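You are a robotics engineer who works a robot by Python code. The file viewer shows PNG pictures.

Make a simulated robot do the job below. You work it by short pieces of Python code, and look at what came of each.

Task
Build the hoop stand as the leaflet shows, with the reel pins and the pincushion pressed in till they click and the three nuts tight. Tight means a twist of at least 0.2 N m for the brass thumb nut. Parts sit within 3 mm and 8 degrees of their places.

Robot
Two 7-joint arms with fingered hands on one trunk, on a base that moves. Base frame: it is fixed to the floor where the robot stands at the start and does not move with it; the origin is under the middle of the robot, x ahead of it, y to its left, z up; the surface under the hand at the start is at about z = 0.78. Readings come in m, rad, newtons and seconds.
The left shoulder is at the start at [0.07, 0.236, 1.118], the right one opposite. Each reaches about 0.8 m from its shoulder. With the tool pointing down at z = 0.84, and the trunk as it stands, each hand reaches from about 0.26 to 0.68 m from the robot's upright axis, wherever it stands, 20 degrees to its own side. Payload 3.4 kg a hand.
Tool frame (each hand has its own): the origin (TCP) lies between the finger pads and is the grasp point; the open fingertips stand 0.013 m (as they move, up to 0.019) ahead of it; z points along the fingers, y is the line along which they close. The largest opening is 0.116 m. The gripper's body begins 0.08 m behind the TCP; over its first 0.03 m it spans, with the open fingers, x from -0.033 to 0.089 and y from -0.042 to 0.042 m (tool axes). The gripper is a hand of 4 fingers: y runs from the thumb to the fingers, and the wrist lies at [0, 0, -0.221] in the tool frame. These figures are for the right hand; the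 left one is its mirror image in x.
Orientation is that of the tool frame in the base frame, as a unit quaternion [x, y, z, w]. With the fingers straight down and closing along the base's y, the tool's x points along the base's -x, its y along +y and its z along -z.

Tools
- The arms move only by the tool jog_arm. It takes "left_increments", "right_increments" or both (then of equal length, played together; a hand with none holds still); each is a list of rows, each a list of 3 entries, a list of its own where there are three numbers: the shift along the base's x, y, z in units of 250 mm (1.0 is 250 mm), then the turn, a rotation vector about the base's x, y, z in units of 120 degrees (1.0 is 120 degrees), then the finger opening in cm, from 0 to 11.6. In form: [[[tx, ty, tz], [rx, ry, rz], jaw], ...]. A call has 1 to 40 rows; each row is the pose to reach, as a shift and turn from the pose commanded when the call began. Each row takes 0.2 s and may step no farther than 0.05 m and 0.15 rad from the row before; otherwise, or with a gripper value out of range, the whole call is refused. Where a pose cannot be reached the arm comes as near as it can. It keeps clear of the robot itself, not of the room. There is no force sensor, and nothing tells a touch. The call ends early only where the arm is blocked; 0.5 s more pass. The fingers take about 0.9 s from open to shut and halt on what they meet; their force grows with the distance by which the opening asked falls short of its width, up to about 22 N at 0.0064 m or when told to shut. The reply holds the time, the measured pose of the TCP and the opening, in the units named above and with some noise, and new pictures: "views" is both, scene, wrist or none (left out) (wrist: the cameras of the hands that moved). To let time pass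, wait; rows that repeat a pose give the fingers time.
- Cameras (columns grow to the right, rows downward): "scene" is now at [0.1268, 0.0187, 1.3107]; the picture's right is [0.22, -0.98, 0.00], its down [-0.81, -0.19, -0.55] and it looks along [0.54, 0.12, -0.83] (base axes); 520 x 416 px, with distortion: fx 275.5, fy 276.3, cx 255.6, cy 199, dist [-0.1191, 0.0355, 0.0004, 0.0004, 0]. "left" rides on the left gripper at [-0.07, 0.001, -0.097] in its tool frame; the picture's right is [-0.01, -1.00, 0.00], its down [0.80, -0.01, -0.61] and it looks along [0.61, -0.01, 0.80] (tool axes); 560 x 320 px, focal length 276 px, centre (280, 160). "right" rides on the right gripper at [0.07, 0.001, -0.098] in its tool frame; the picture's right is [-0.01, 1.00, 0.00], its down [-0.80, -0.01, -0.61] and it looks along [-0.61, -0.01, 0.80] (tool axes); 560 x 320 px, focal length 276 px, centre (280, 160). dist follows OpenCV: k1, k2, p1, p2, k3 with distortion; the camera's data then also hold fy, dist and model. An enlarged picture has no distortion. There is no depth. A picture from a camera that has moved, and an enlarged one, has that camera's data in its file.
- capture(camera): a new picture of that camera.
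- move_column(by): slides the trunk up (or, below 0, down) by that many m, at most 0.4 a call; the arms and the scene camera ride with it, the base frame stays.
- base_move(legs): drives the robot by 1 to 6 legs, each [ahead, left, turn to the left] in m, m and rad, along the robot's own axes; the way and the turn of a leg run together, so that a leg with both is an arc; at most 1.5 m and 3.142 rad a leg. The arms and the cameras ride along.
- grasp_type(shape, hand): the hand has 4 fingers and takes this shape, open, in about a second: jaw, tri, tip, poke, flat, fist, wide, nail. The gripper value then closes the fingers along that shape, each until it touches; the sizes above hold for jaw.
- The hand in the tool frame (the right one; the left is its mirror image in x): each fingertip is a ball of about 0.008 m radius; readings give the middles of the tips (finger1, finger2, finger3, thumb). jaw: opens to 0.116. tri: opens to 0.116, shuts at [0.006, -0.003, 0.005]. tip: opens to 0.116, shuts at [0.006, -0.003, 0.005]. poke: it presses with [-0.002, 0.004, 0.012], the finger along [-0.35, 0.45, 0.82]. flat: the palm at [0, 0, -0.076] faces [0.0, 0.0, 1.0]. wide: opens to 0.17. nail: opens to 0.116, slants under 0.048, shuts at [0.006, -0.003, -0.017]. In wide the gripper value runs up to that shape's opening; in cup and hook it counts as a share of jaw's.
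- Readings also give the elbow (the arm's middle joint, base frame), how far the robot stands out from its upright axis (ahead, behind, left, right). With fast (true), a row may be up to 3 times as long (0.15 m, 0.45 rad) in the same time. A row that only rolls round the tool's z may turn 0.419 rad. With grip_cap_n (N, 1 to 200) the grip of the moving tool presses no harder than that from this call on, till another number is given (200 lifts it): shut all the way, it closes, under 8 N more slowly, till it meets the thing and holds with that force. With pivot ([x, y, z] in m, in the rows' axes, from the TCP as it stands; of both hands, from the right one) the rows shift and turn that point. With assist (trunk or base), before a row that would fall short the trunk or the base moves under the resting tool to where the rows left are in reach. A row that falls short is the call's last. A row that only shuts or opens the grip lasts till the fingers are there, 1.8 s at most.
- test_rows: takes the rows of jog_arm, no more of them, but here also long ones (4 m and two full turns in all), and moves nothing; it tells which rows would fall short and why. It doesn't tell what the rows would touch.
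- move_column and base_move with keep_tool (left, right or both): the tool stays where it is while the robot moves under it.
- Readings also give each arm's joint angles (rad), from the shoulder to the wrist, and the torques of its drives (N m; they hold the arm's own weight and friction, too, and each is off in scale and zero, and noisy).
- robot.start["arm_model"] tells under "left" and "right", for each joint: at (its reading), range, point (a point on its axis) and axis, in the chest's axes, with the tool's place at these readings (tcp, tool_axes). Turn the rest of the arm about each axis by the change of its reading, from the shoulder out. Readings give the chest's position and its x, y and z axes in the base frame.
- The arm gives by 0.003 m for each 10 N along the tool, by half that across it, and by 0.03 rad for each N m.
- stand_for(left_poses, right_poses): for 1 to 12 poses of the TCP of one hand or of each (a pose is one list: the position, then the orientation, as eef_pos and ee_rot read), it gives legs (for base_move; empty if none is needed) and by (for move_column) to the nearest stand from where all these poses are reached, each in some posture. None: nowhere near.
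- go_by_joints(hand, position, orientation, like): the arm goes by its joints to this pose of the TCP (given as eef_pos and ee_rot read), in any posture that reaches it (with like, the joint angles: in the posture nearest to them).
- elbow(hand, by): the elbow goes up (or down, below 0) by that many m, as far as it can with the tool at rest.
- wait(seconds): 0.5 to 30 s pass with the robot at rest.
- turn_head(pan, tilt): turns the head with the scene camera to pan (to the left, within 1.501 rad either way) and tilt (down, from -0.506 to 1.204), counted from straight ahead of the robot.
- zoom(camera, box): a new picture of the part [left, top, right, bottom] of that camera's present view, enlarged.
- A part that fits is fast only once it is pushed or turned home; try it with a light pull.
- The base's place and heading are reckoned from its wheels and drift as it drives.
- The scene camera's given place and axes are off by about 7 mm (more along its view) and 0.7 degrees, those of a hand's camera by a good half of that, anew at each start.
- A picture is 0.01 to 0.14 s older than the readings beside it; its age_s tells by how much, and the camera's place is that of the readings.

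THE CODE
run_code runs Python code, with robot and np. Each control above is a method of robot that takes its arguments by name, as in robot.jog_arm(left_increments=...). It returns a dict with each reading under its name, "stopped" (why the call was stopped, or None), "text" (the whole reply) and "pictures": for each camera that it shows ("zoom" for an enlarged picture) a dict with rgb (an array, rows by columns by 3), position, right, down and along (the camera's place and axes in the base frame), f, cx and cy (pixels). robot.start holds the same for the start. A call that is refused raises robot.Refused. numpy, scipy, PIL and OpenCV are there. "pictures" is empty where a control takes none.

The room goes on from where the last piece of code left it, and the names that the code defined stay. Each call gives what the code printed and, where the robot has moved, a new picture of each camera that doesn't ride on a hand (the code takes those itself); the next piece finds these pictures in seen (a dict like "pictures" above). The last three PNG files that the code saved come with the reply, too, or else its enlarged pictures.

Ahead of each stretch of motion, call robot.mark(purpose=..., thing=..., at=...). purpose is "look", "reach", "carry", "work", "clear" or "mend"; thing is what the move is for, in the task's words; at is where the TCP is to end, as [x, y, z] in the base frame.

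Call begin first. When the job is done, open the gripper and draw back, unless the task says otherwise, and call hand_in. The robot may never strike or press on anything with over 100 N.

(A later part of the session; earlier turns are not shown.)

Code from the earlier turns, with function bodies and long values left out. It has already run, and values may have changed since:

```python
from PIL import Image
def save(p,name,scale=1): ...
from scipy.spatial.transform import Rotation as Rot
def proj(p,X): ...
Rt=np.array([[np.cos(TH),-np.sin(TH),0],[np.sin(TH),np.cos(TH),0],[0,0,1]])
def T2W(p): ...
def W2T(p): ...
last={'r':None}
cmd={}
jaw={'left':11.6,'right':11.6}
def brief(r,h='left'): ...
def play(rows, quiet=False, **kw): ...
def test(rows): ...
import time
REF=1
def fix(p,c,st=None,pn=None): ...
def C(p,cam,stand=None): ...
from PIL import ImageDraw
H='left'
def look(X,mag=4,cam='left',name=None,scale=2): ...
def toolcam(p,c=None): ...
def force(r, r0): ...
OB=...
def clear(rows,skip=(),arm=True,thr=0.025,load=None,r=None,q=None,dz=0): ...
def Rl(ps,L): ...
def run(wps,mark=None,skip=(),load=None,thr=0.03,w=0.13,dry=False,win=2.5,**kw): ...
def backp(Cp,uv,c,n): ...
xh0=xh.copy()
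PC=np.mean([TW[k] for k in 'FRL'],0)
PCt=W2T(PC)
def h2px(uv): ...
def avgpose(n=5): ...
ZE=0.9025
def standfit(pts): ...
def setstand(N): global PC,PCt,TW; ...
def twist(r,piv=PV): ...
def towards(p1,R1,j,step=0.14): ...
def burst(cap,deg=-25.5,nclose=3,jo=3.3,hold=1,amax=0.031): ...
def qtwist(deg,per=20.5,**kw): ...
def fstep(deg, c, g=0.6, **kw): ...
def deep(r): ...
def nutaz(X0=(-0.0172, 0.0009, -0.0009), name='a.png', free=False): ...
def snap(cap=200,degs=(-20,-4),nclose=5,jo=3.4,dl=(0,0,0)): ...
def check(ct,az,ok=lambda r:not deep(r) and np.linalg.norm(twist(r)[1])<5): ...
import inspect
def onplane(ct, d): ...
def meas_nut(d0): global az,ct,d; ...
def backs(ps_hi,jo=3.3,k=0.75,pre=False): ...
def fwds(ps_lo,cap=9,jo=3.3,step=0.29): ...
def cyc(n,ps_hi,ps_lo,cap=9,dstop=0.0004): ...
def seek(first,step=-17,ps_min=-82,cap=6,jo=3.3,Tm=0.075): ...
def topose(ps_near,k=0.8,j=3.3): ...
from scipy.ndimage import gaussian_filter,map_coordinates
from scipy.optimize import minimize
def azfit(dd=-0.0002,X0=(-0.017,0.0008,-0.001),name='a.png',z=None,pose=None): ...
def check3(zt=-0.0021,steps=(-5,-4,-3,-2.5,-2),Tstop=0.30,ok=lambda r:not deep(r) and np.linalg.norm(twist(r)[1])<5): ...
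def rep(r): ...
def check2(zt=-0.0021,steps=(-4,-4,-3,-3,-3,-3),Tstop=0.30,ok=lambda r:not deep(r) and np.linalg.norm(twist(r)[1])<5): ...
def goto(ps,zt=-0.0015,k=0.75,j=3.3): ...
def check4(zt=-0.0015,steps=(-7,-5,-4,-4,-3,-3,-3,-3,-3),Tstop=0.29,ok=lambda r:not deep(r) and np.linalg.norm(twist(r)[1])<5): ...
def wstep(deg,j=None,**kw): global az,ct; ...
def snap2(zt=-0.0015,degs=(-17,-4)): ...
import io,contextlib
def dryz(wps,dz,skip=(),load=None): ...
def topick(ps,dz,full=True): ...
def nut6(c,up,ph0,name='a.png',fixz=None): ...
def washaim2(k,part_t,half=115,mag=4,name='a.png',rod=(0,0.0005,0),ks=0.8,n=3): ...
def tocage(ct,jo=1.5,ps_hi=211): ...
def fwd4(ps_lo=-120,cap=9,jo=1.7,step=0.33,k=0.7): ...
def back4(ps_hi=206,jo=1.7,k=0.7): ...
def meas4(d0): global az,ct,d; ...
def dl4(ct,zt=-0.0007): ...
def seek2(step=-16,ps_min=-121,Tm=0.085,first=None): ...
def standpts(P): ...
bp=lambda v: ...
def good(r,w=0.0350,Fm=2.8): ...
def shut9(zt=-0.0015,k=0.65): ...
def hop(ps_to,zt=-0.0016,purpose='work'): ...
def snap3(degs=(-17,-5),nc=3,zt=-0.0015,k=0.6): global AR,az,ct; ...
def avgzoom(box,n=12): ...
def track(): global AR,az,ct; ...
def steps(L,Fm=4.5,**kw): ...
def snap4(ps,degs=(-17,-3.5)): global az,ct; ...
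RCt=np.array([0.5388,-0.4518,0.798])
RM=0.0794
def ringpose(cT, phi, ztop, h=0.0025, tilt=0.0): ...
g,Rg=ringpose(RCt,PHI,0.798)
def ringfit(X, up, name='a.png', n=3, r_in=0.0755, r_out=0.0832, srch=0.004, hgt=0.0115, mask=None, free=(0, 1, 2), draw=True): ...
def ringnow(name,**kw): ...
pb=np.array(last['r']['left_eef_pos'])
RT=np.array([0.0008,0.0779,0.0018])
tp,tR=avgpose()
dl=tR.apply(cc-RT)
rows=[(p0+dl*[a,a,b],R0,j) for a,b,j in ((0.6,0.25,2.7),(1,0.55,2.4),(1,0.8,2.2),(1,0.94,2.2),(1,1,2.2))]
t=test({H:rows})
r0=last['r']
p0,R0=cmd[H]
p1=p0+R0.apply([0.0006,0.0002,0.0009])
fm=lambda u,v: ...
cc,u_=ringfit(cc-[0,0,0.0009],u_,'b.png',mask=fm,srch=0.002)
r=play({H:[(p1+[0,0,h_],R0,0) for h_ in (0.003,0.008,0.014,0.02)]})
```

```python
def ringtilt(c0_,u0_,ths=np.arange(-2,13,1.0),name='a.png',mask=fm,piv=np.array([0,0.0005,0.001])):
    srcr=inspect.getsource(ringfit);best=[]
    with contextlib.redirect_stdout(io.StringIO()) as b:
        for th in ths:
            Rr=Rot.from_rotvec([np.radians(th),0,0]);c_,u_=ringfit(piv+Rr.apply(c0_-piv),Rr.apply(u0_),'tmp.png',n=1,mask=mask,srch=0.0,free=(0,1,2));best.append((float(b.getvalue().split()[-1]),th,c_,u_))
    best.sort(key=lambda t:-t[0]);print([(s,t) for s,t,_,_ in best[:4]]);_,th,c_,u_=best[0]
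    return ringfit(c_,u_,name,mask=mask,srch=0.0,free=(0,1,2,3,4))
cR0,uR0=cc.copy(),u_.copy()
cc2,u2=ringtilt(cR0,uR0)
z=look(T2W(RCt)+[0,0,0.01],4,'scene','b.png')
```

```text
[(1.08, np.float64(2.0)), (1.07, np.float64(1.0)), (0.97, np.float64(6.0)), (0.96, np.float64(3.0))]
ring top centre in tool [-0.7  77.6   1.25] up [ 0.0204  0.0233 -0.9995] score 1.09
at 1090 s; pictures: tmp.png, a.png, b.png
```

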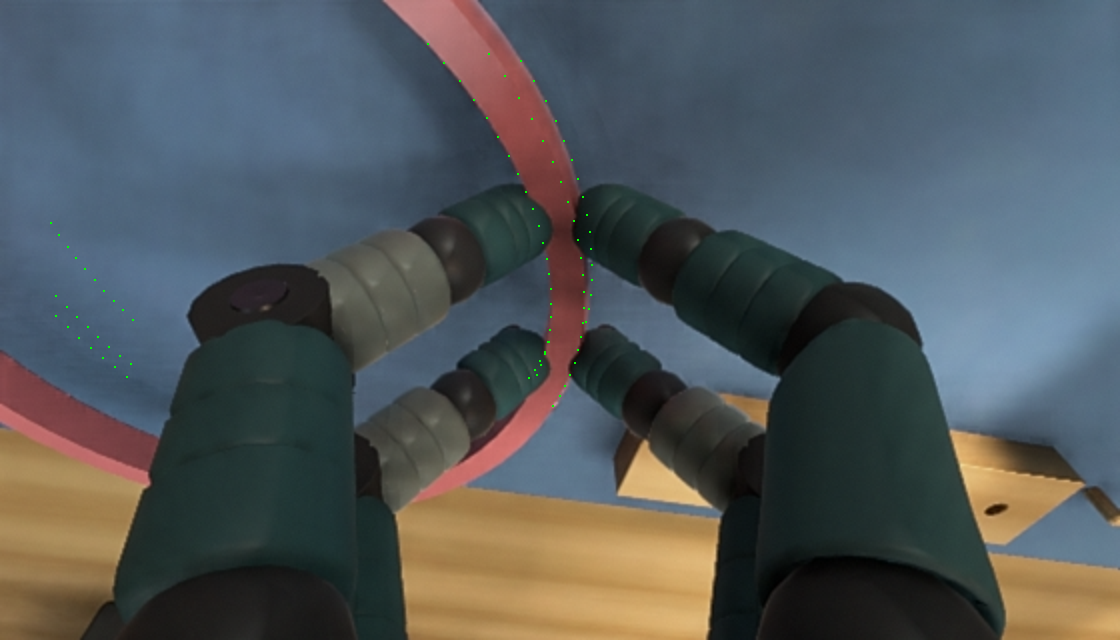

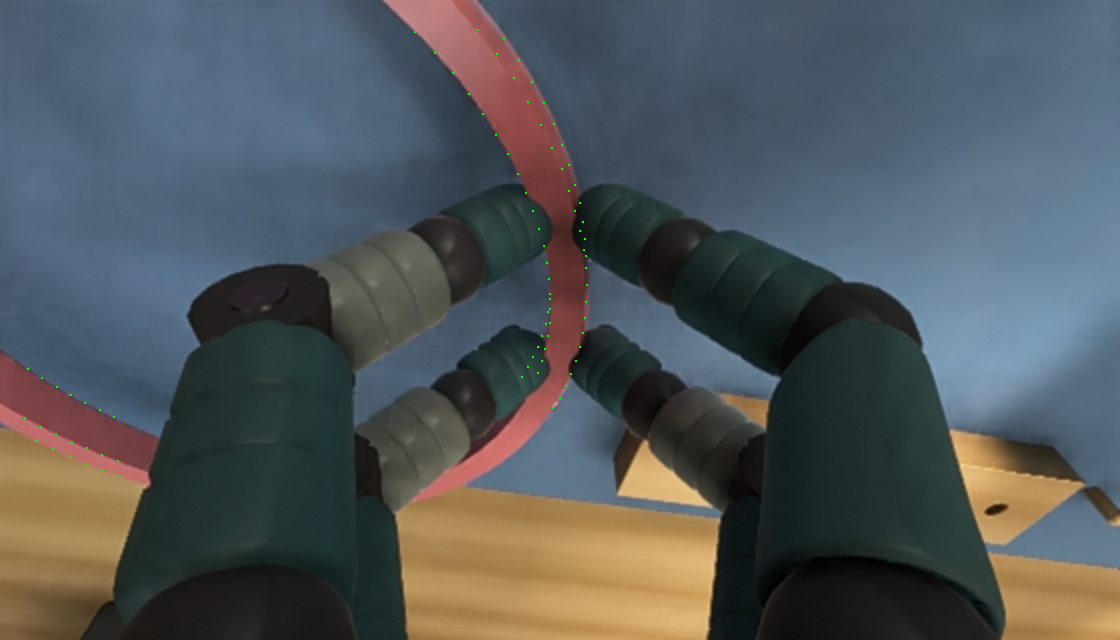

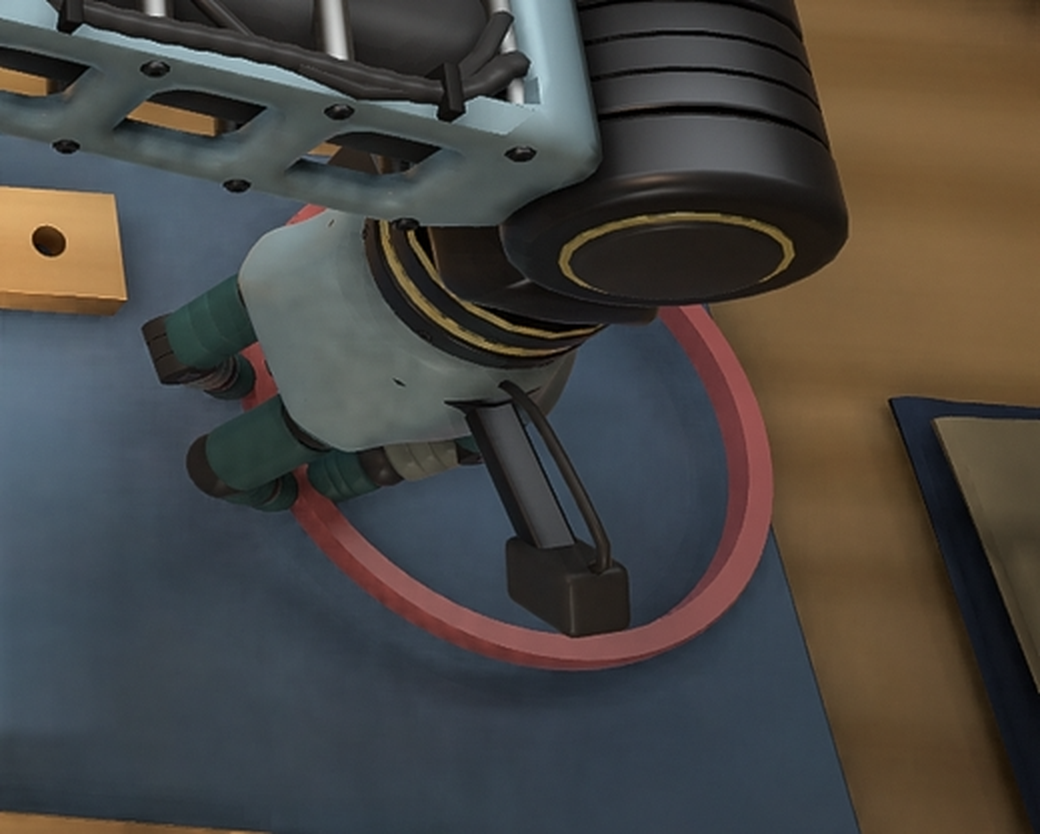

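```python
def rload(c,u):
    e1=np.cross(u,[0,1.,0]);e1/=np.linalg.norm(e1);e2=np.cross(u,e1)
    return np.array([np.r_[c-u*0.006+RM*(np.cos(a)*e1+np.sin(a)*e2),0.0068] for a in np.radians(np.arange(0,360,7.5))])
OB.pop('ring',None);cR,uR=cc2.copy(),u2.copy()
Rp=Rl(54-90,0)*Rot.from_rotvec([np.radians(1.0),0,0]);gp=np.r_[PC[:2],0.9153+0.0115+0.018]-Rp.apply(cR)+T2W(np.array([np.cos(np.radians(234)),np.sin(np.radians(234)),0]))*0.002
robot.mark(purpose='carry',thing='red ring',at=[float(x) for x in gp])
r=robot.move_column(by=0.055);print(r['stopped']);last['r']=r
for h_ in cmd: cmd[h_]=(cmd[h_][0]+[0,0,0.055],cmd[h_][1])
brief(r,H);cR,uR=ringfit(cR,uR,'a.png',mask=fm,srch=0.0,free=(0,1,2,3,4))
p0,R0=cmd[H]
wps=[dict(p=T2W(np.array([0.56,-0.30,0.925])),v=0.025),dict(p=T2W(np.array([0.66,-0.02,0.968])),v=0.034,R=Rl(-12,0)),dict(p=T2W(np.array([0.725,0.26,0.968])),R=Rp,v=0.034),dict(p=gp+[0,0,0.012],v=0.025),dict(p=gp,v=0.01)]
rows,qe=run(wps,dry=True,load=rload(cR,uR),thr=0.04,win=3.5)
```

```text
None
t=1091.1 stop=None left p=[ 0.6095 -0.2112  0.8724] err_mm=[-0.644   0.2624 -3.604 ] rot_err_deg=[ 0.36 -0.03 -0.09] w=0.0169
   q=[1.037, -0.176, -1.562, 1.0, 1.065, -1.382, 0.298] tq=[11.71, -3.24, 4.57, 2.49, 0.03, -0.03, 0.02] elbowT=[ 0.5243 -0.0812  1.1641] chest=[0.2089, -0.0447, 1.3012]
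ring top centre in tool [ 1.26 77.43  3.68] up [ 0.0136  0.0054 -0.9999] score 1.08
30 rows; hoop 13mm(load,29), nutR 19mm(load,29), nutF 21mm(load,29), rodR 23mm(load,25), nutL 25mm(load,29), flange 25mm(load,29), earR 25mm(load,29), earF 27mm(load,29), earL 29mm(load,29), rodF 31mm(load,29), wR 32mm(load,29), wF 33mm(load,29), rodL 34mm(load,29), spR 35mm(load,29), wL 37mm(load,29), spF 38mm(load,29)
   ik err 0.0 joint margin 0.25 end q [ 1.06  1.68 -1.56  1.38  1.72 -1.09 -2.1 ] elbow [0.4633 0.3301 1.3034]
NOT RUN every row is in reach []
at 1091 s; pictures: scene, a.png
```

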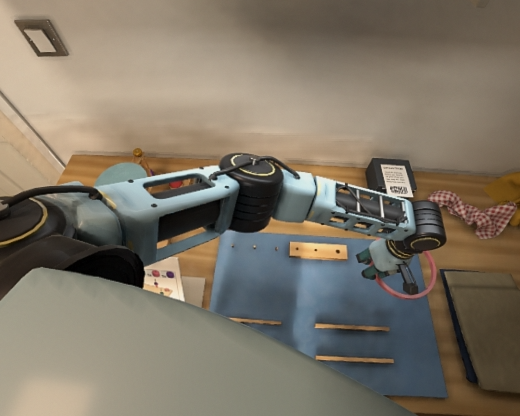

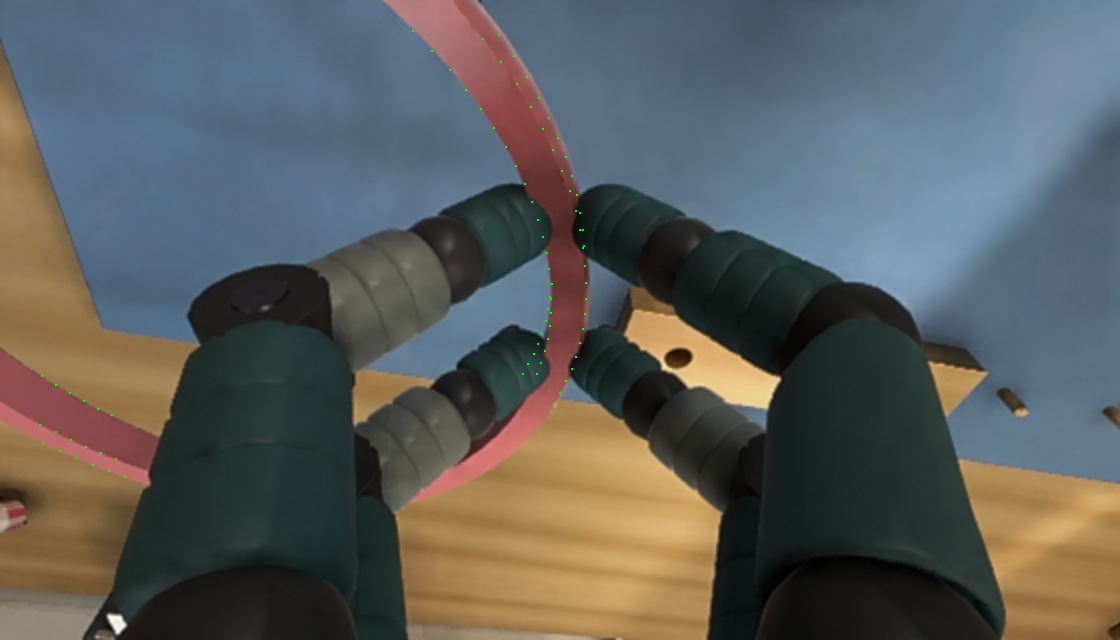

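```python
Rr=Rot.from_rotvec([np.radians(1.5),0,0]);pv=np.array([0,0.0005,0.001]);cR=pv+Rr.apply(cR0-pv);uR=Rr.apply(uR0);print(cR,uR)
rows,qe=run(wps,mark=('carry','red ring',gp),load=rload(cR,uR),thr=0.025,win=3.5)
z=robot.capture(camera='left')['pictures']['left'];save(z,'a.png',2)
zS=look(PC+[0,0,0.0],4,'scene','b.png')
```

```text
[0.0002 0.0776 0.0024] [-0.0001  0.0227 -0.9997]
30 rows; hoop 13mm(load,29), nutR 19mm(load,29), rodR 23mm(load,25), nutF 23mm(load,29), nutL 25mm(load,29), earR 25mm(load,29), flange 25mm(load,29), earF 30mm(load,29), earL 30mm(load,29)
   ik err 0.0 joint margin 0.25 end q [ 1.06  1.68 -1.56  1.38  1.72 -1.09 -2.1 ] elbow [0.4633 0.3301 1.3034]
t=1098.2 stop=None left p=[0.6097 0.5338 0.9431] err_mm=[-0.8536 -0.912  -4.3012] rot_err_deg=[ 0.13 -0.2  -0.03] w=0.0156
   q=[0.96, 1.691, -1.478, 1.407, 1.721, -1.065, -2.079] tq=[3.61, 8.08, 5.3, -0.89, -0.06, 0.0, 0.0] elbowT=[0.4629 0.3357 1.3075] chest=[0.2082, -0.0407, 1.3001]
at 1098 s; pictures: scene, a.png, b.png
```

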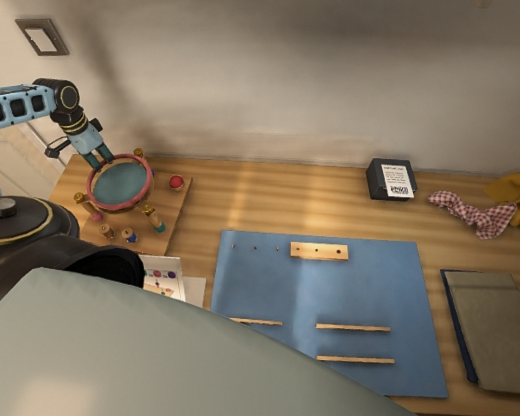

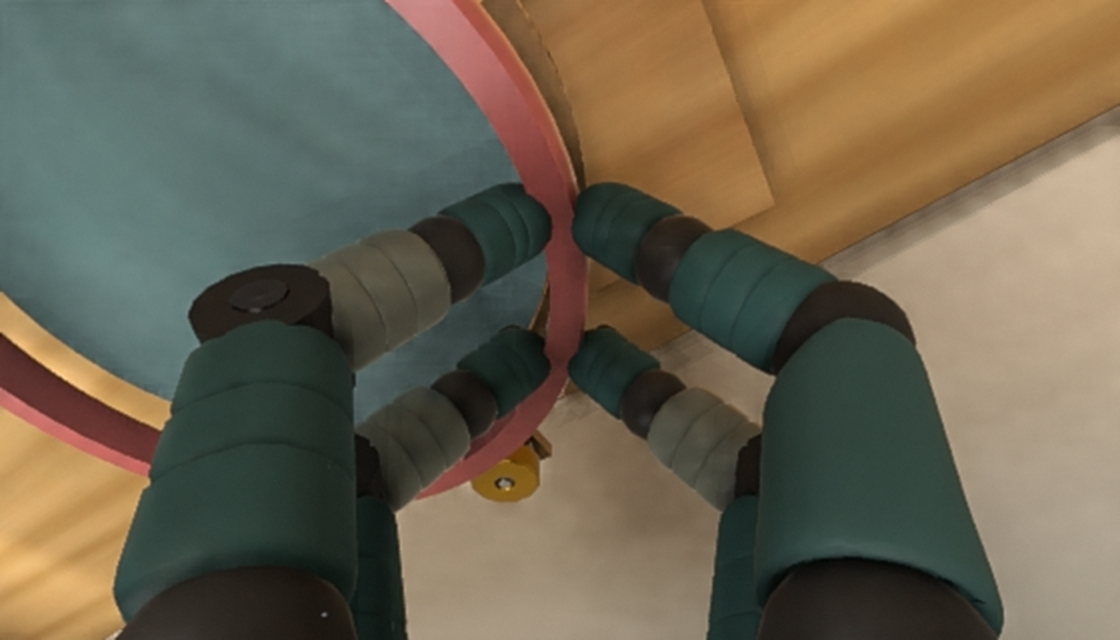

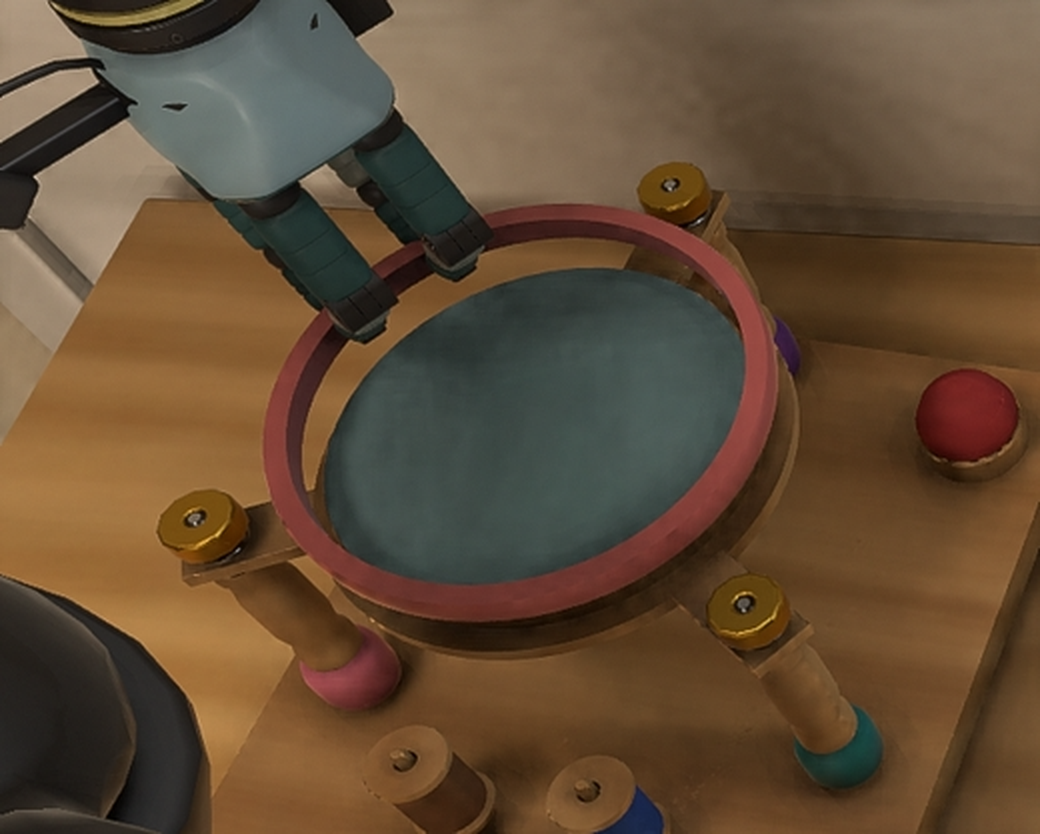

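```python
def scene_now(mag=4,n=4,name='b.png'):
    p=robot.capture(camera='scene')['pictures']['scene'];u,v=proj(C(p,'scene'),PC+[0,0,0.004]);a,b=520/mag/2,416/mag/2;box=[int(round(x)) for x in (u-a,v-b,u+a,v+b)]
    L=[robot.zoom(camera='scene',box=box)['pictures']['zoom'] for i in range(n)];z=dict(L[-1]);z['rgb']=np.mean([l['rgb'] for l in L],0).round().astype(np.uint8)
    return fix(C(z,'scene',REF),np.zeros(6),None,xh0[12:18])
def edgefit(Cp,curves,x0,free,steps,name=None,sm=1.0):
    # curves(x)-> list of (points, tangents, weight)
    img=Cp['rgb'].astype(float);red=(img[...,0]-0.5*(img[...,1]+img[...,2]))/(img.sum(-1)/3+25);f=np.dstack([np.sqrt(img+4),red*6])
    gx=gaussian_filter(f,(sm,sm,0),order=(0,1,0));gy=gaussian_filter(f,(sm,sm,0),order=(1,0,0));c0=Cp['position']
    def pj(P):
        v=P-c0;w=v@Cp['along'];return Cp['cx']+Cp['f']*(v@Cp['right'])/w,Cp['cy']+Cp['f']*(v@Cp['down'])/w
    def sc(x):
        s=0;N=0
        for P,t,w in curves(x):
            u,v=pj(P);u2,v2=pj(P+t*1e-4);nn=np.stack([v2-v,u-u2]);nn/=np.linalg.norm(nn,axis=0)
            g=np.stack([map_coordinates(gx[...,i],[v,u],order=1)*nn[0]+map_coordinates(gy[...,i],[v,u],order=1)*nn[1] for i in range(4)],-1);s+=w*np.sqrt(np.linalg.norm(g,axis=-1)).sum();N+=w*len(u)
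        return s/N
    x0=np.array(x0,float);fr=list(free);st=np.array(steps,float);res=[];rs=np.random.RandomState(0)
    def fl(y): x=x0.copy();x[fr]=y;return x
    cand=sorted([x0[fr]+rs.uniform(-1,1,len(fr))*st for i in range(500)]+[x0[fr]],key=lambda y:-sc(fl(y)))[:5]
    for y in cand:
        o=minimize(lambda y:-sc(fl(y)),y,method='Nelder-Mead',options=dict(initial_simplex=y+np.vstack([np.zeros(len(fr)),np.diag(st*0.2)]),xatol=0.005,fatol=1e-5,maxfev=600));res.append((o.fun,fl(o.x)))
    res.sort(key=lambda t:t[0]);x=res[0][1];print([(round(-a,3),b.round(2).tolist()) for a,b in res[:2]])
    pts=[pj(P) for P,t,w in curves(x)];return x,pts
def circ(c,up,r,arcs,dz=0,st=2.):
    e1=T2W(np.array([1.,0,0]))*[1,1,0] if FR['f']=='w' else np.array([1.,0,0]);e1=e1-up*(e1@up);e1/=np.linalg.norm(e1);e2=np.cross(up,e1)
    a=np.radians(np.concatenate([np.arange(a0,a1,st) for a0,a1 in arcs]));rad=np.cos(a)[:,None]*e1+np.sin(a)[:,None]*e2;return c-up*dz+r*rad,np.cross(up,rad)
FR={'f':'w'};UP=np.array([0,0,1.])
def show(Cp,ptsl,name):
    im=Image.fromarray(Cp['rgb']).resize((Cp['rgb'].shape[1]*2,Cp['rgb'].shape[0]*2),Image.BICUBIC);d_=ImageDraw.Draw(im)
    for pts,col in ptsl:
        for u,v in pts:
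            for a_,b_ in zip(u[::2],v[::2]): d_.rectangle([a_*2,b_*2,a_*2+1,b_*2+1],fill=col)
    im.save(name)
Cs=scene_now();TV=lambda a,b,c=0:T2W(np.array([a,b,0.]))*[1,1,0]*1e-3+[0,0,c*1e-3]
hoopc=lambda x:[circ(np.r_[PC[:2],0.9153]+TV(x[0],x[1],x[2]),UP,x[3]*1e-3,((-10,150),))+(1,)]
xh,ph1=edgefit(Cs,hoopc,[0,0,0,75],(0,1,3),(3,3,1.5))
tp,tR=avgpose();cw=tp+tR.apply(cR);uw=tR.apply(uR);print('arm ring centre',W2T(cw).round(4),'up',(uw@Rt).round(4),'PC',PCt.round(4))
def ringc(x):
    u_=Rot.from_rotvec(np.radians(TV(x[3],x[4])*1e3)).apply(uw);c=cw+TV(*x[:3])
    return [circ(c,u_,0.0832,((100,380),))+(1,),circ(c,u_,0.0755,((100,380),))+(1,),circ(c,u_,0.0755,((100,135),(-35,20)),0.0115)+(0.7,),circ(c,u_,0.0832,((170,290),),0.0115)+(0.5,)]
xr,pr1=edgefit(Cs,ringc,np.zeros(5),range(5),(3,3,3,1.2,1.2));show(Cs,[(ph1,'yellow'),(pr1,'lime')],'b.png')
ur=Rot.from_rotvec(np.radians(TV(xr[3],xr[4])*1e3)).apply(uw);o=cw+TV(*xr[:3])-np.r_[PC[:2],0.9153]-TV(*xh[:3]);print('ring top centre - hoop top centre, in tool axes',(Rl(-36,0).inv().apply(o)*1000).round(2),'ring up',Rl(-36,0).inv().apply(ur).round(4))
```

```text
[(np.float64(1.286), [-0.69, 4.03, 0.0, 73.39]), (np.float64(1.286), [-0.69, 4.03, 0.0, 73.39])]
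arm ring centre [0.6934 0.2761 0.9403] up [-0.0241 -0.034   0.9991] PC [0.6941 0.2747 0.9187]
[(np.float64(0.996), [-1.15, -0.1, -2.49, 1.05, -1.34]), (np.float64(0.996), [-1.15, -0.1, -2.49, 1.05, -1.34])]
ring top centre - hoop top centre, in tool axes [  0.67   2.87 -22.52] ring up [-0.0076  0.0702 -0.9975]
at 1098 s; pictures: b.png
```

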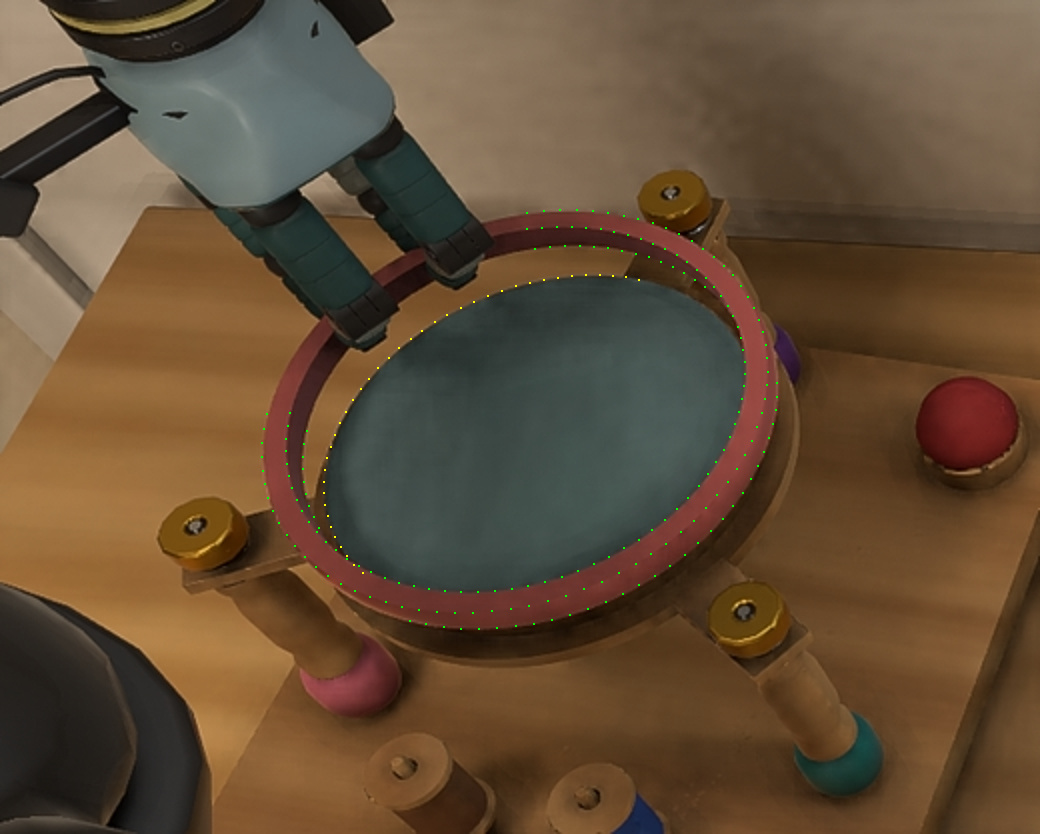

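```python
N=standfit({'F':(670.5,192),'L':(197,525),'R':(744,611.5)});setstand(N)
xc,p1_=edgefit(Cs,lambda x:[circ(np.r_[PC[:2],0.9153]+TV(x[0],x[1],x[2]),UP,x[3]*1e-3,((-5,100),(135,160)))+(1,)],[0,0,0,74],(0,1,3),(1.5,1.5,1.5))
xf,p2_=edgefit(Cs,lambda x:[circ(np.r_[PC[:2],ZE]+TV(x[0],x[1],x[2]),UP,x[3]*1e-3,((150,220),(250,330),(75,100)))+(1,)],[0,0,0,84],(0,1,3),(1.5,1.5,1.))
show(Cs,[(p1_,'yellow'),(p2_,'cyan')],'b.png')
cw2=cw+TV(*xr[:3])
for nm,c_ in (('tips',PC),('cloth',PC+TV(*xc[:2])),('flange',PC+TV(*xf[:2]))): print(nm,(Rl(-36,0).inv().apply(cw2-np.r_[c_[:2],0.9153])*1000).round(2))
za=avgzoom([200,60,360,200],4);za['rgb']=za['rgb'].round().astype(np.uint8);save(za,'a.png',2)
```

```text
{'F': [0.8059, 0.2647], 'R': [0.6249, 0.1841], 'L': [0.6457, 0.382]} turn -0.01 shift [ -0.9 -16.7   0. ] res [np.float64(0.63), np.float64(0.33), np.float64(0.6)]
[(np.float64(1.257), [1.96, 2.85, 0.0, 72.14]), (np.float64(1.257), [1.96, 2.85, 0.0, 72.15])]
[(np.float64(1.03), [1.2, 1.32, 0.0, 84.19]), (np.float64(1.03), [1.19, 1.32, 0.0, 84.19])]
tips [  0.58   0.74 -22.52]
cloth [  0.67   4.2  -22.52]
flange [  0.39   2.51 -22.52]
at 1098 s; pictures: b.png, a.png
```

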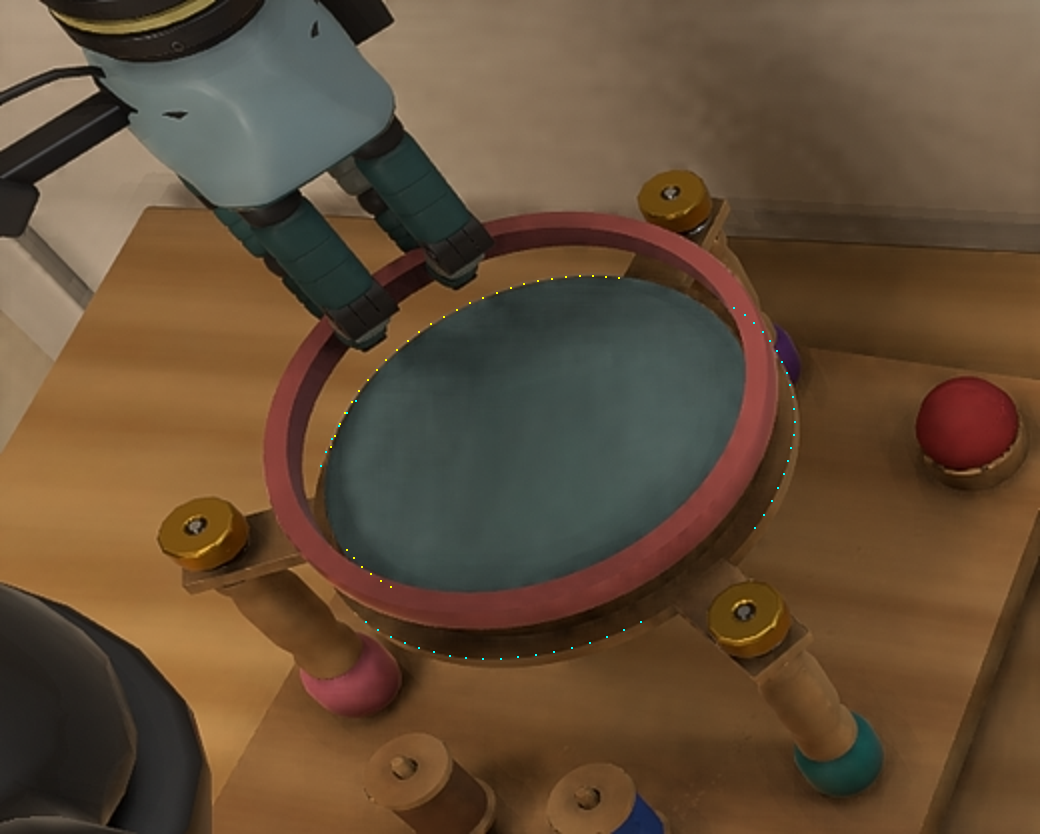

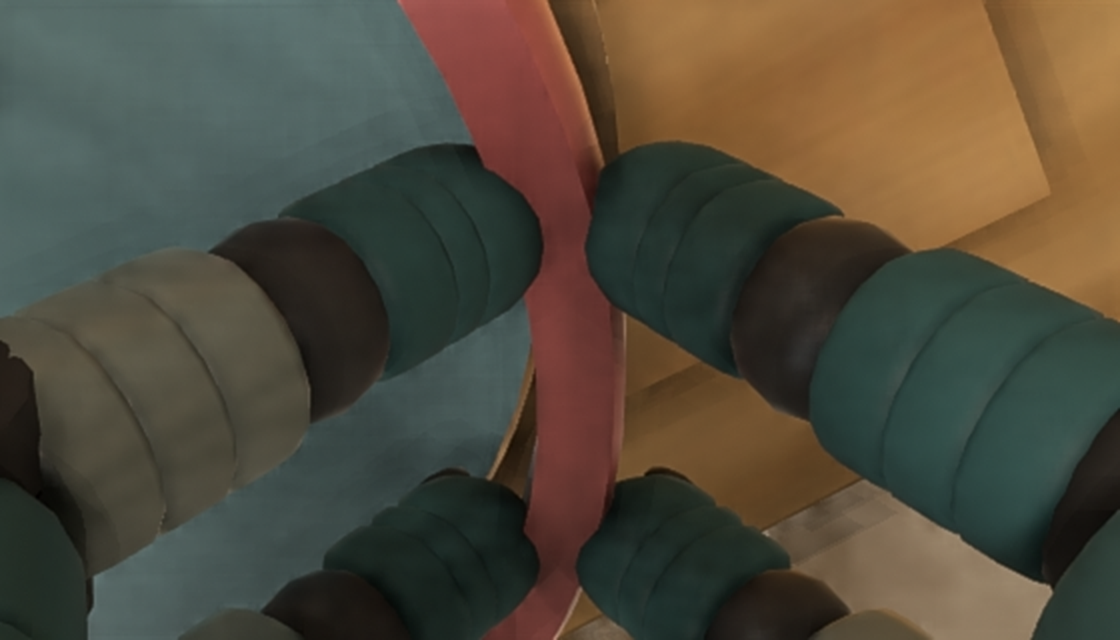

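```python
tp,tR=avgpose();upT=tR.inv().apply([0,0,1.]);Ct=toolcam(za)
def bpz(px,zw): return backp(Ct,h2px(px),tR.inv().apply(np.r_[tp[:2],zw]-tp),upT)
for nm,px,zw,r_ in (('flange',(596,2),ZE,0.0842),('flange',(611,75),ZE,0.0842),('flange',(618,140),ZE,0.0842),('cloth',(528,320),0.9153,0.073),('cloth',(517,400),0.9153,0.073),('cloth',(492,470),0.9153,0.073),('wall',(534,385),0.9153,0.075),('wall',(508,470),0.9153,0.075),('ring out',(624,380),tp[2]-0.0004,0.0832),('ring in',(536,400),tp[2]-0.0004,0.0755)):
    P=bpz(px,zw);hx=0.0002 if 'ring' in nm else -0.0003;print(nm,(P*1000).round(1),'centre y',round((P[1]+np.sqrt(r_**2-(P[0]-hx)**2))*1000,2))
print('up in tool',upT.round(4),'tcp z',tp[2])
```

```text
flange [-25.2  -4.   41.7] centre y 76.41
flange [-17.1  -5.9  41.8] centre y 76.62
flange [-9.4 -6.9 41.8] centre y 76.77
cloth [ 7.   3.5 28.8] centre y 76.12
cloth [18.3  4.9 28.7] centre y 75.52
cloth [29.1  8.3 28.7] centre y 75.08
wall [16.1  2.9 28.8] centre y 76.04
wall [29.1  6.2 28.7] centre y 75.23
ring out [-3.9 -5.9  0.5] centre y 77.17
ring in [-1.7  2.3  0.4] centre y 77.73
up in tool [-0.0007 -0.019  -0.9998] tcp z 0.9441457822728287
at 1098 s; pictures: none, as the robot has not moved
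```

```python
RH=Rl(-36,0);PP=np.array([0,0.0005,0.001])
def rmove(dx,dy,dz,dth=0,fr=((0.8,0.35),(1,0.75),(1,1))):
    p0,R0=cmd[H];X=p0+R0.apply(PP);d_=RH.apply([dx,dy,0])*1e-3;rows=[]
    for a,b in fr:
        R=R0*Rot.from_rotvec([np.radians(dth)*b,0,0]);rows.append((X+d_*a-[0,0,dz*1e-3*b]-R.apply(PP),R,jaw[H]))
    robot.mark(purpose='carry',thing='red ring',at=[float(x) for x in rows[-1][0]])
    r=play({H:rows});time.sleep(0.6);rep(r);return r
def rmeas():
    global Cs,za,tp,tR,upT,Ct,cw,uw
    Cs=scene_now();tp,tR=avgpose();cw=tp+tR.apply([0.0002,0.0774,0.0045]);uw=tR.apply([0,0.05,-0.9987])
    xr,pr1=edgefit(Cs,ringc,np.zeros(5),range(5),(3,3,3,1.5,1.5));show(Cs,[(pr1,'lime')],'b.png')
    ur=Rot.from_rotvec(np.radians(TV(xr[3],xr[4])*1e3)).apply(uw);o=cw+TV(*xr[:3])-np.r_[PC[:2]+TV(1.0,1.2)[:2],0.9153];print('ring top centre - hoop top centre',(RH.inv().apply(o)*1000).round(2),'ring up',RH.inv().apply(ur).round(4),'tcp z',round(tp[2],4))
    za=avgzoom([200,60,360,200],3);za['rgb']=za['rgb'].round().astype(np.uint8);save(za,'a.png',2);upT=tR.inv().apply([0,0,1.]);Ct=toolcam(za)
r=rmove(-0.5,1.5,10.5);rmeas()
```

```text
t=1099.1 stop=None left p=[0.6084 0.5356 0.9339] err_mm=[-1.1881  2.1402 -3.0012] rot_err_deg=[ 0.03 -0.07 -0.03] w=0.0155
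   q=[0.948, 1.676, -1.492, 1.396, 1.724, -1.04, -2.077] tq=[3.73, 7.35, 5.03, -1.05, -0.02, 0.06, 0.01] elbowT=[0.4665 0.333  1.303 ] chest=[0.2083, -0.0407, 1.3001]
t 1099.1 psi -36.0 TWIST 0.015 F on nut [0.3 0.1] near tips [[-18.6, 8.3, 2.3], [-19.6, -10.0, 1.5]]
[(np.float64(1.041), [-1.29, -1.73, -1.37, -0.17, -0.57]), (np.float64(1.041), [-1.29, -1.73, -1.37, -0.17, -0.57])]
ring top centre - hoop top centre [  0.59   3.62 -12.95] ring up [-0.0093  0.072  -0.9973] tcp z 0.9355
at 1099 s; pictures: scene, b.png, a.png
```

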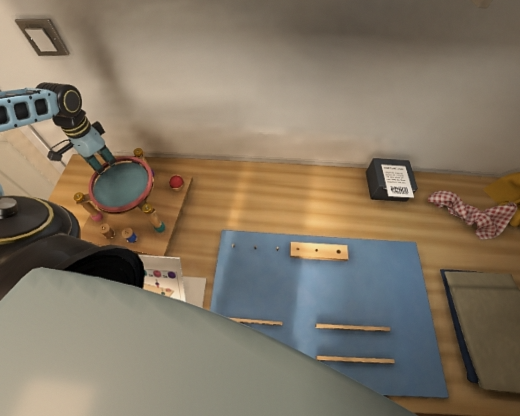

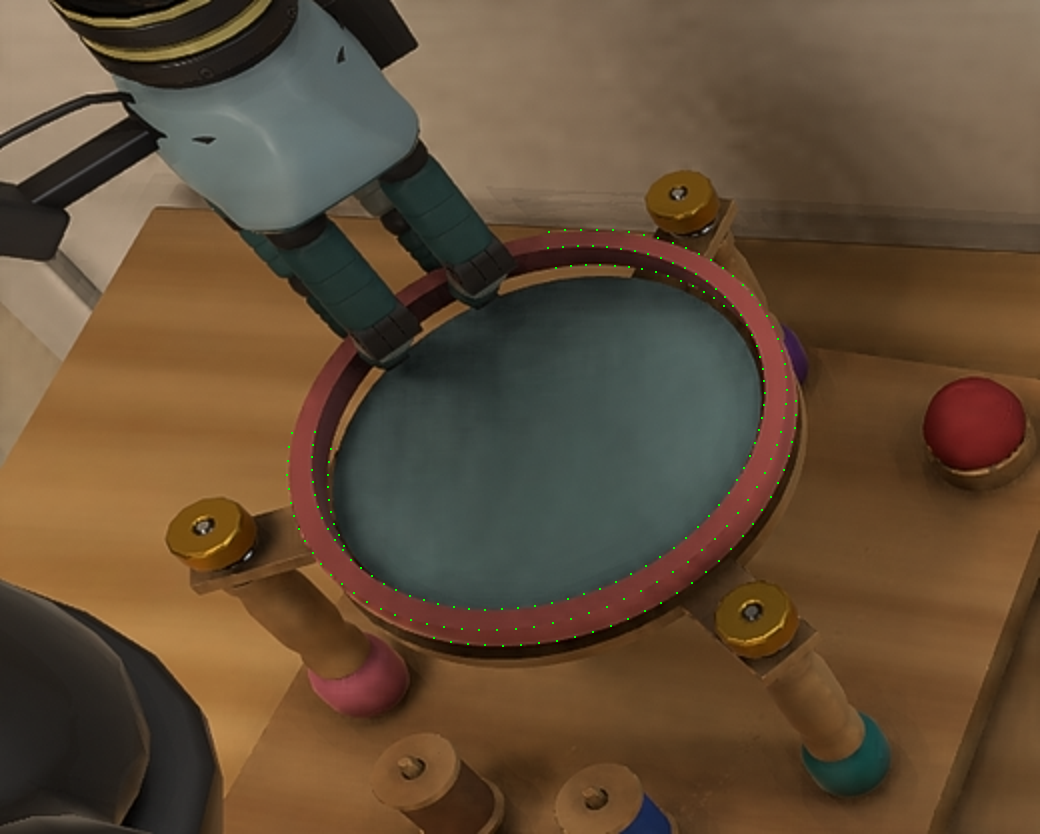

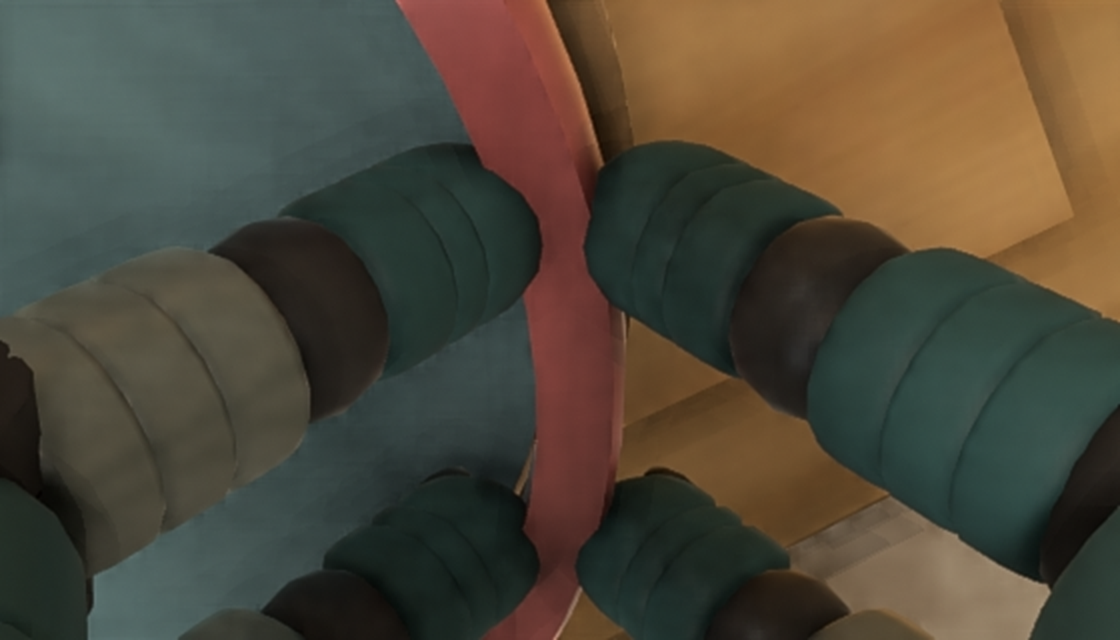

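```python
def ycheck(pxs):
    ys=[]
    for px in pxs:
        P=bpz(px,ZE);c=np.array([0,P[1]+np.sqrt(0.0842**2-(P[0]+0.0004)**2),P[2]]);ys.append((c+upT*(P[2]-0.0004))[1])
    print('hoop centre y at the ring top level',np.round(np.array(ys)*1000,2),'ring 77.45 -> offset',round(77.45-np.mean(ys)*1000,2))
ycheck([(603,2),(622,75),(633,140)])
r=rmove(-0.5,-3.0,3.6,dth=-1.2,fr=((0.5,0.1),(1,0.4),(1,0.8),(1,1)));rmeas()
```

```text
hoop centre y at the ring top level [74.53 74.56 74.54] ring 77.45 -> offset 2.91
t=1100.2 stop=None left p=[0.6101 0.5379 0.9313] err_mm=[-0.0094  1.4228 -1.9909] rot_err_deg=[ 0.04 -0.27 -0.03] w=0.0109
   q=[0.944, 1.658, -1.497, 1.353, 1.765, -1.042, -2.119] tq=[3.96, 8.57, 4.96, -1.35, -0.04, 0.06, -0.06] elbowT=[0.4677 0.3342 1.2989] chest=[0.2083, -0.0407, 1.3001]
t 1100.2 psi -36.0 TWIST -0.056 F on nut [0.3 0. ] near tips [[-18.9, 5.7, 0.6], [-18.9, -6.7, 1.3]]
[(np.float64(1.096), [-3.13, -0.68, -2.98, 2.52, -0.93]), (np.float64(1.096), [-3.21, -0.78, -2.83, 2.48, -0.92])]
ring top centre - hoop top centre [-0.73  1.48 -8.15] ring up [ 0.0087  0.0934 -0.9955] tcp z 0.9308
at 1100 s; pictures: scene, b.png, a.png
```

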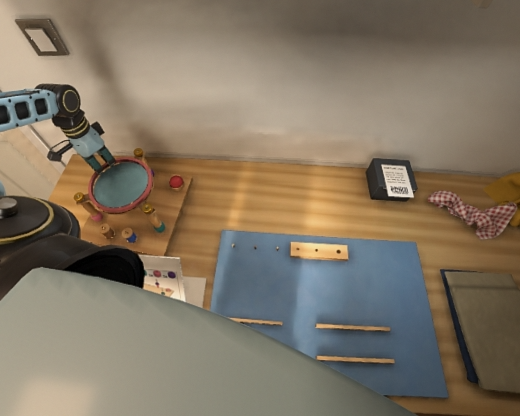

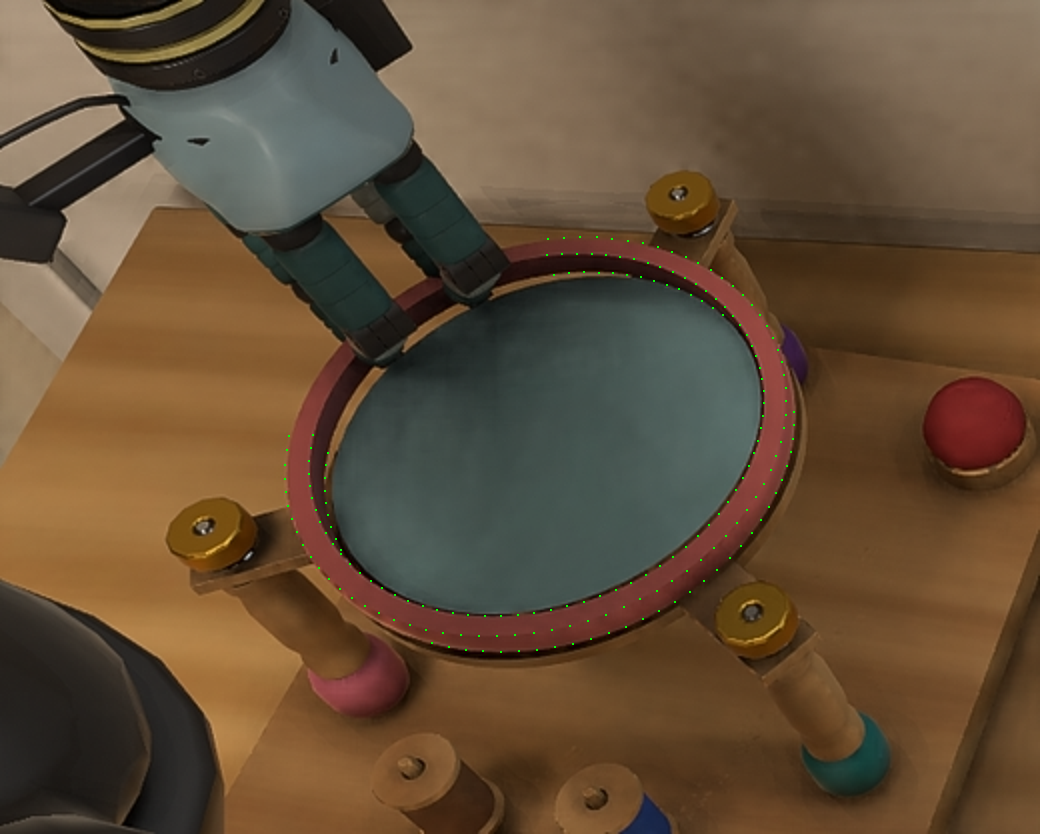

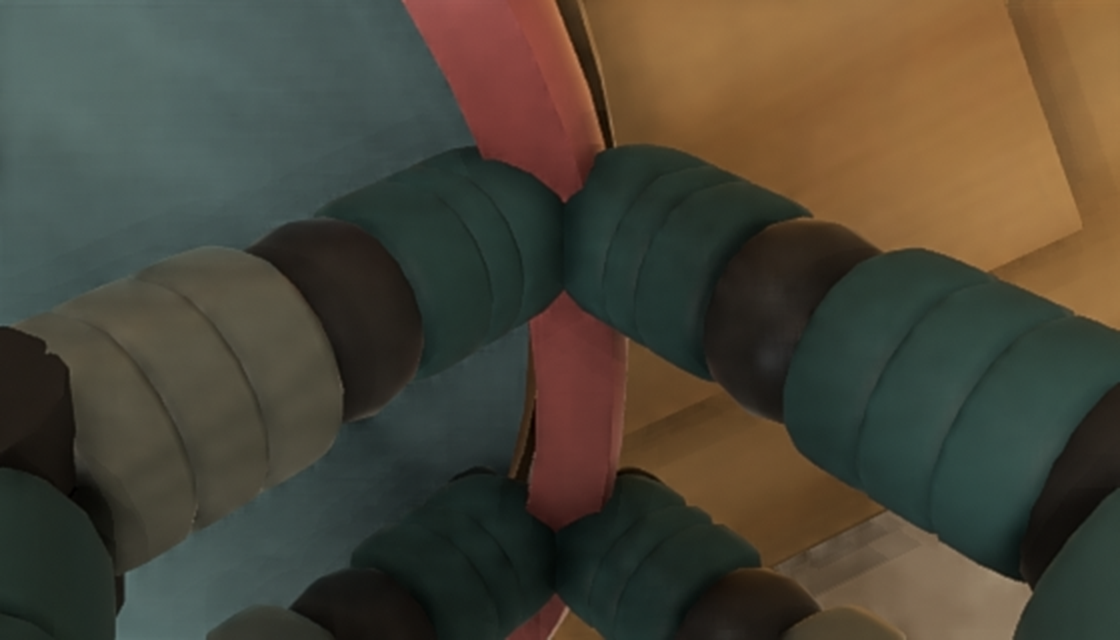

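```python
ycheck([(582,2),(600,75),(613,140)])
r=rmove(0.3,0.2,6.5,dth=0,fr=((0.6,0.35),(1,0.75),(1,1)))
print(np.round(np.array(r['left_fingertips'])*1000,1).tolist())
za=avgzoom([200,60,360,200],2);za['rgb']=za['rgb'].round().astype(np.uint8);save(za,'a.png',2);Cs=scene_now();show(Cs,[],'b.png')
```

```text
hoop centre y at the ring top level [76.86 77.25 77.28] ring 77.45 -> offset 0.32
t=1101.4 stop=None left p=[0.609  0.5374 0.9267] err_mm=[-1.327   1.2103 -0.0909] rot_err_deg=[ 0.15 -0.29 -0.03] w=0.0077
   q=[0.937, 1.646, -1.504, 1.339, 1.768, -1.03, -2.124] tq=[2.06, 6.38, 2.86, -1.07, -0.23, 0.08, -0.01] elbowT=[0.4714 0.3303 1.2967] chest=[0.208, -0.0423, 1.3011]
t 1101.4 psi -36.0 TWIST 0.013 F on nut [0.4 1.1] near tips [[-18.6, 1.1, -0.8], [-18.3, -6.6, 1.9]]
[[-18.6, 1.1, -0.8], [19.2, 2.7, -0.5], [19.3, -4.7, 1.7], [-18.3, -6.6, 1.9]]
at 1101 s; pictures: scene, a.png, b.png
```

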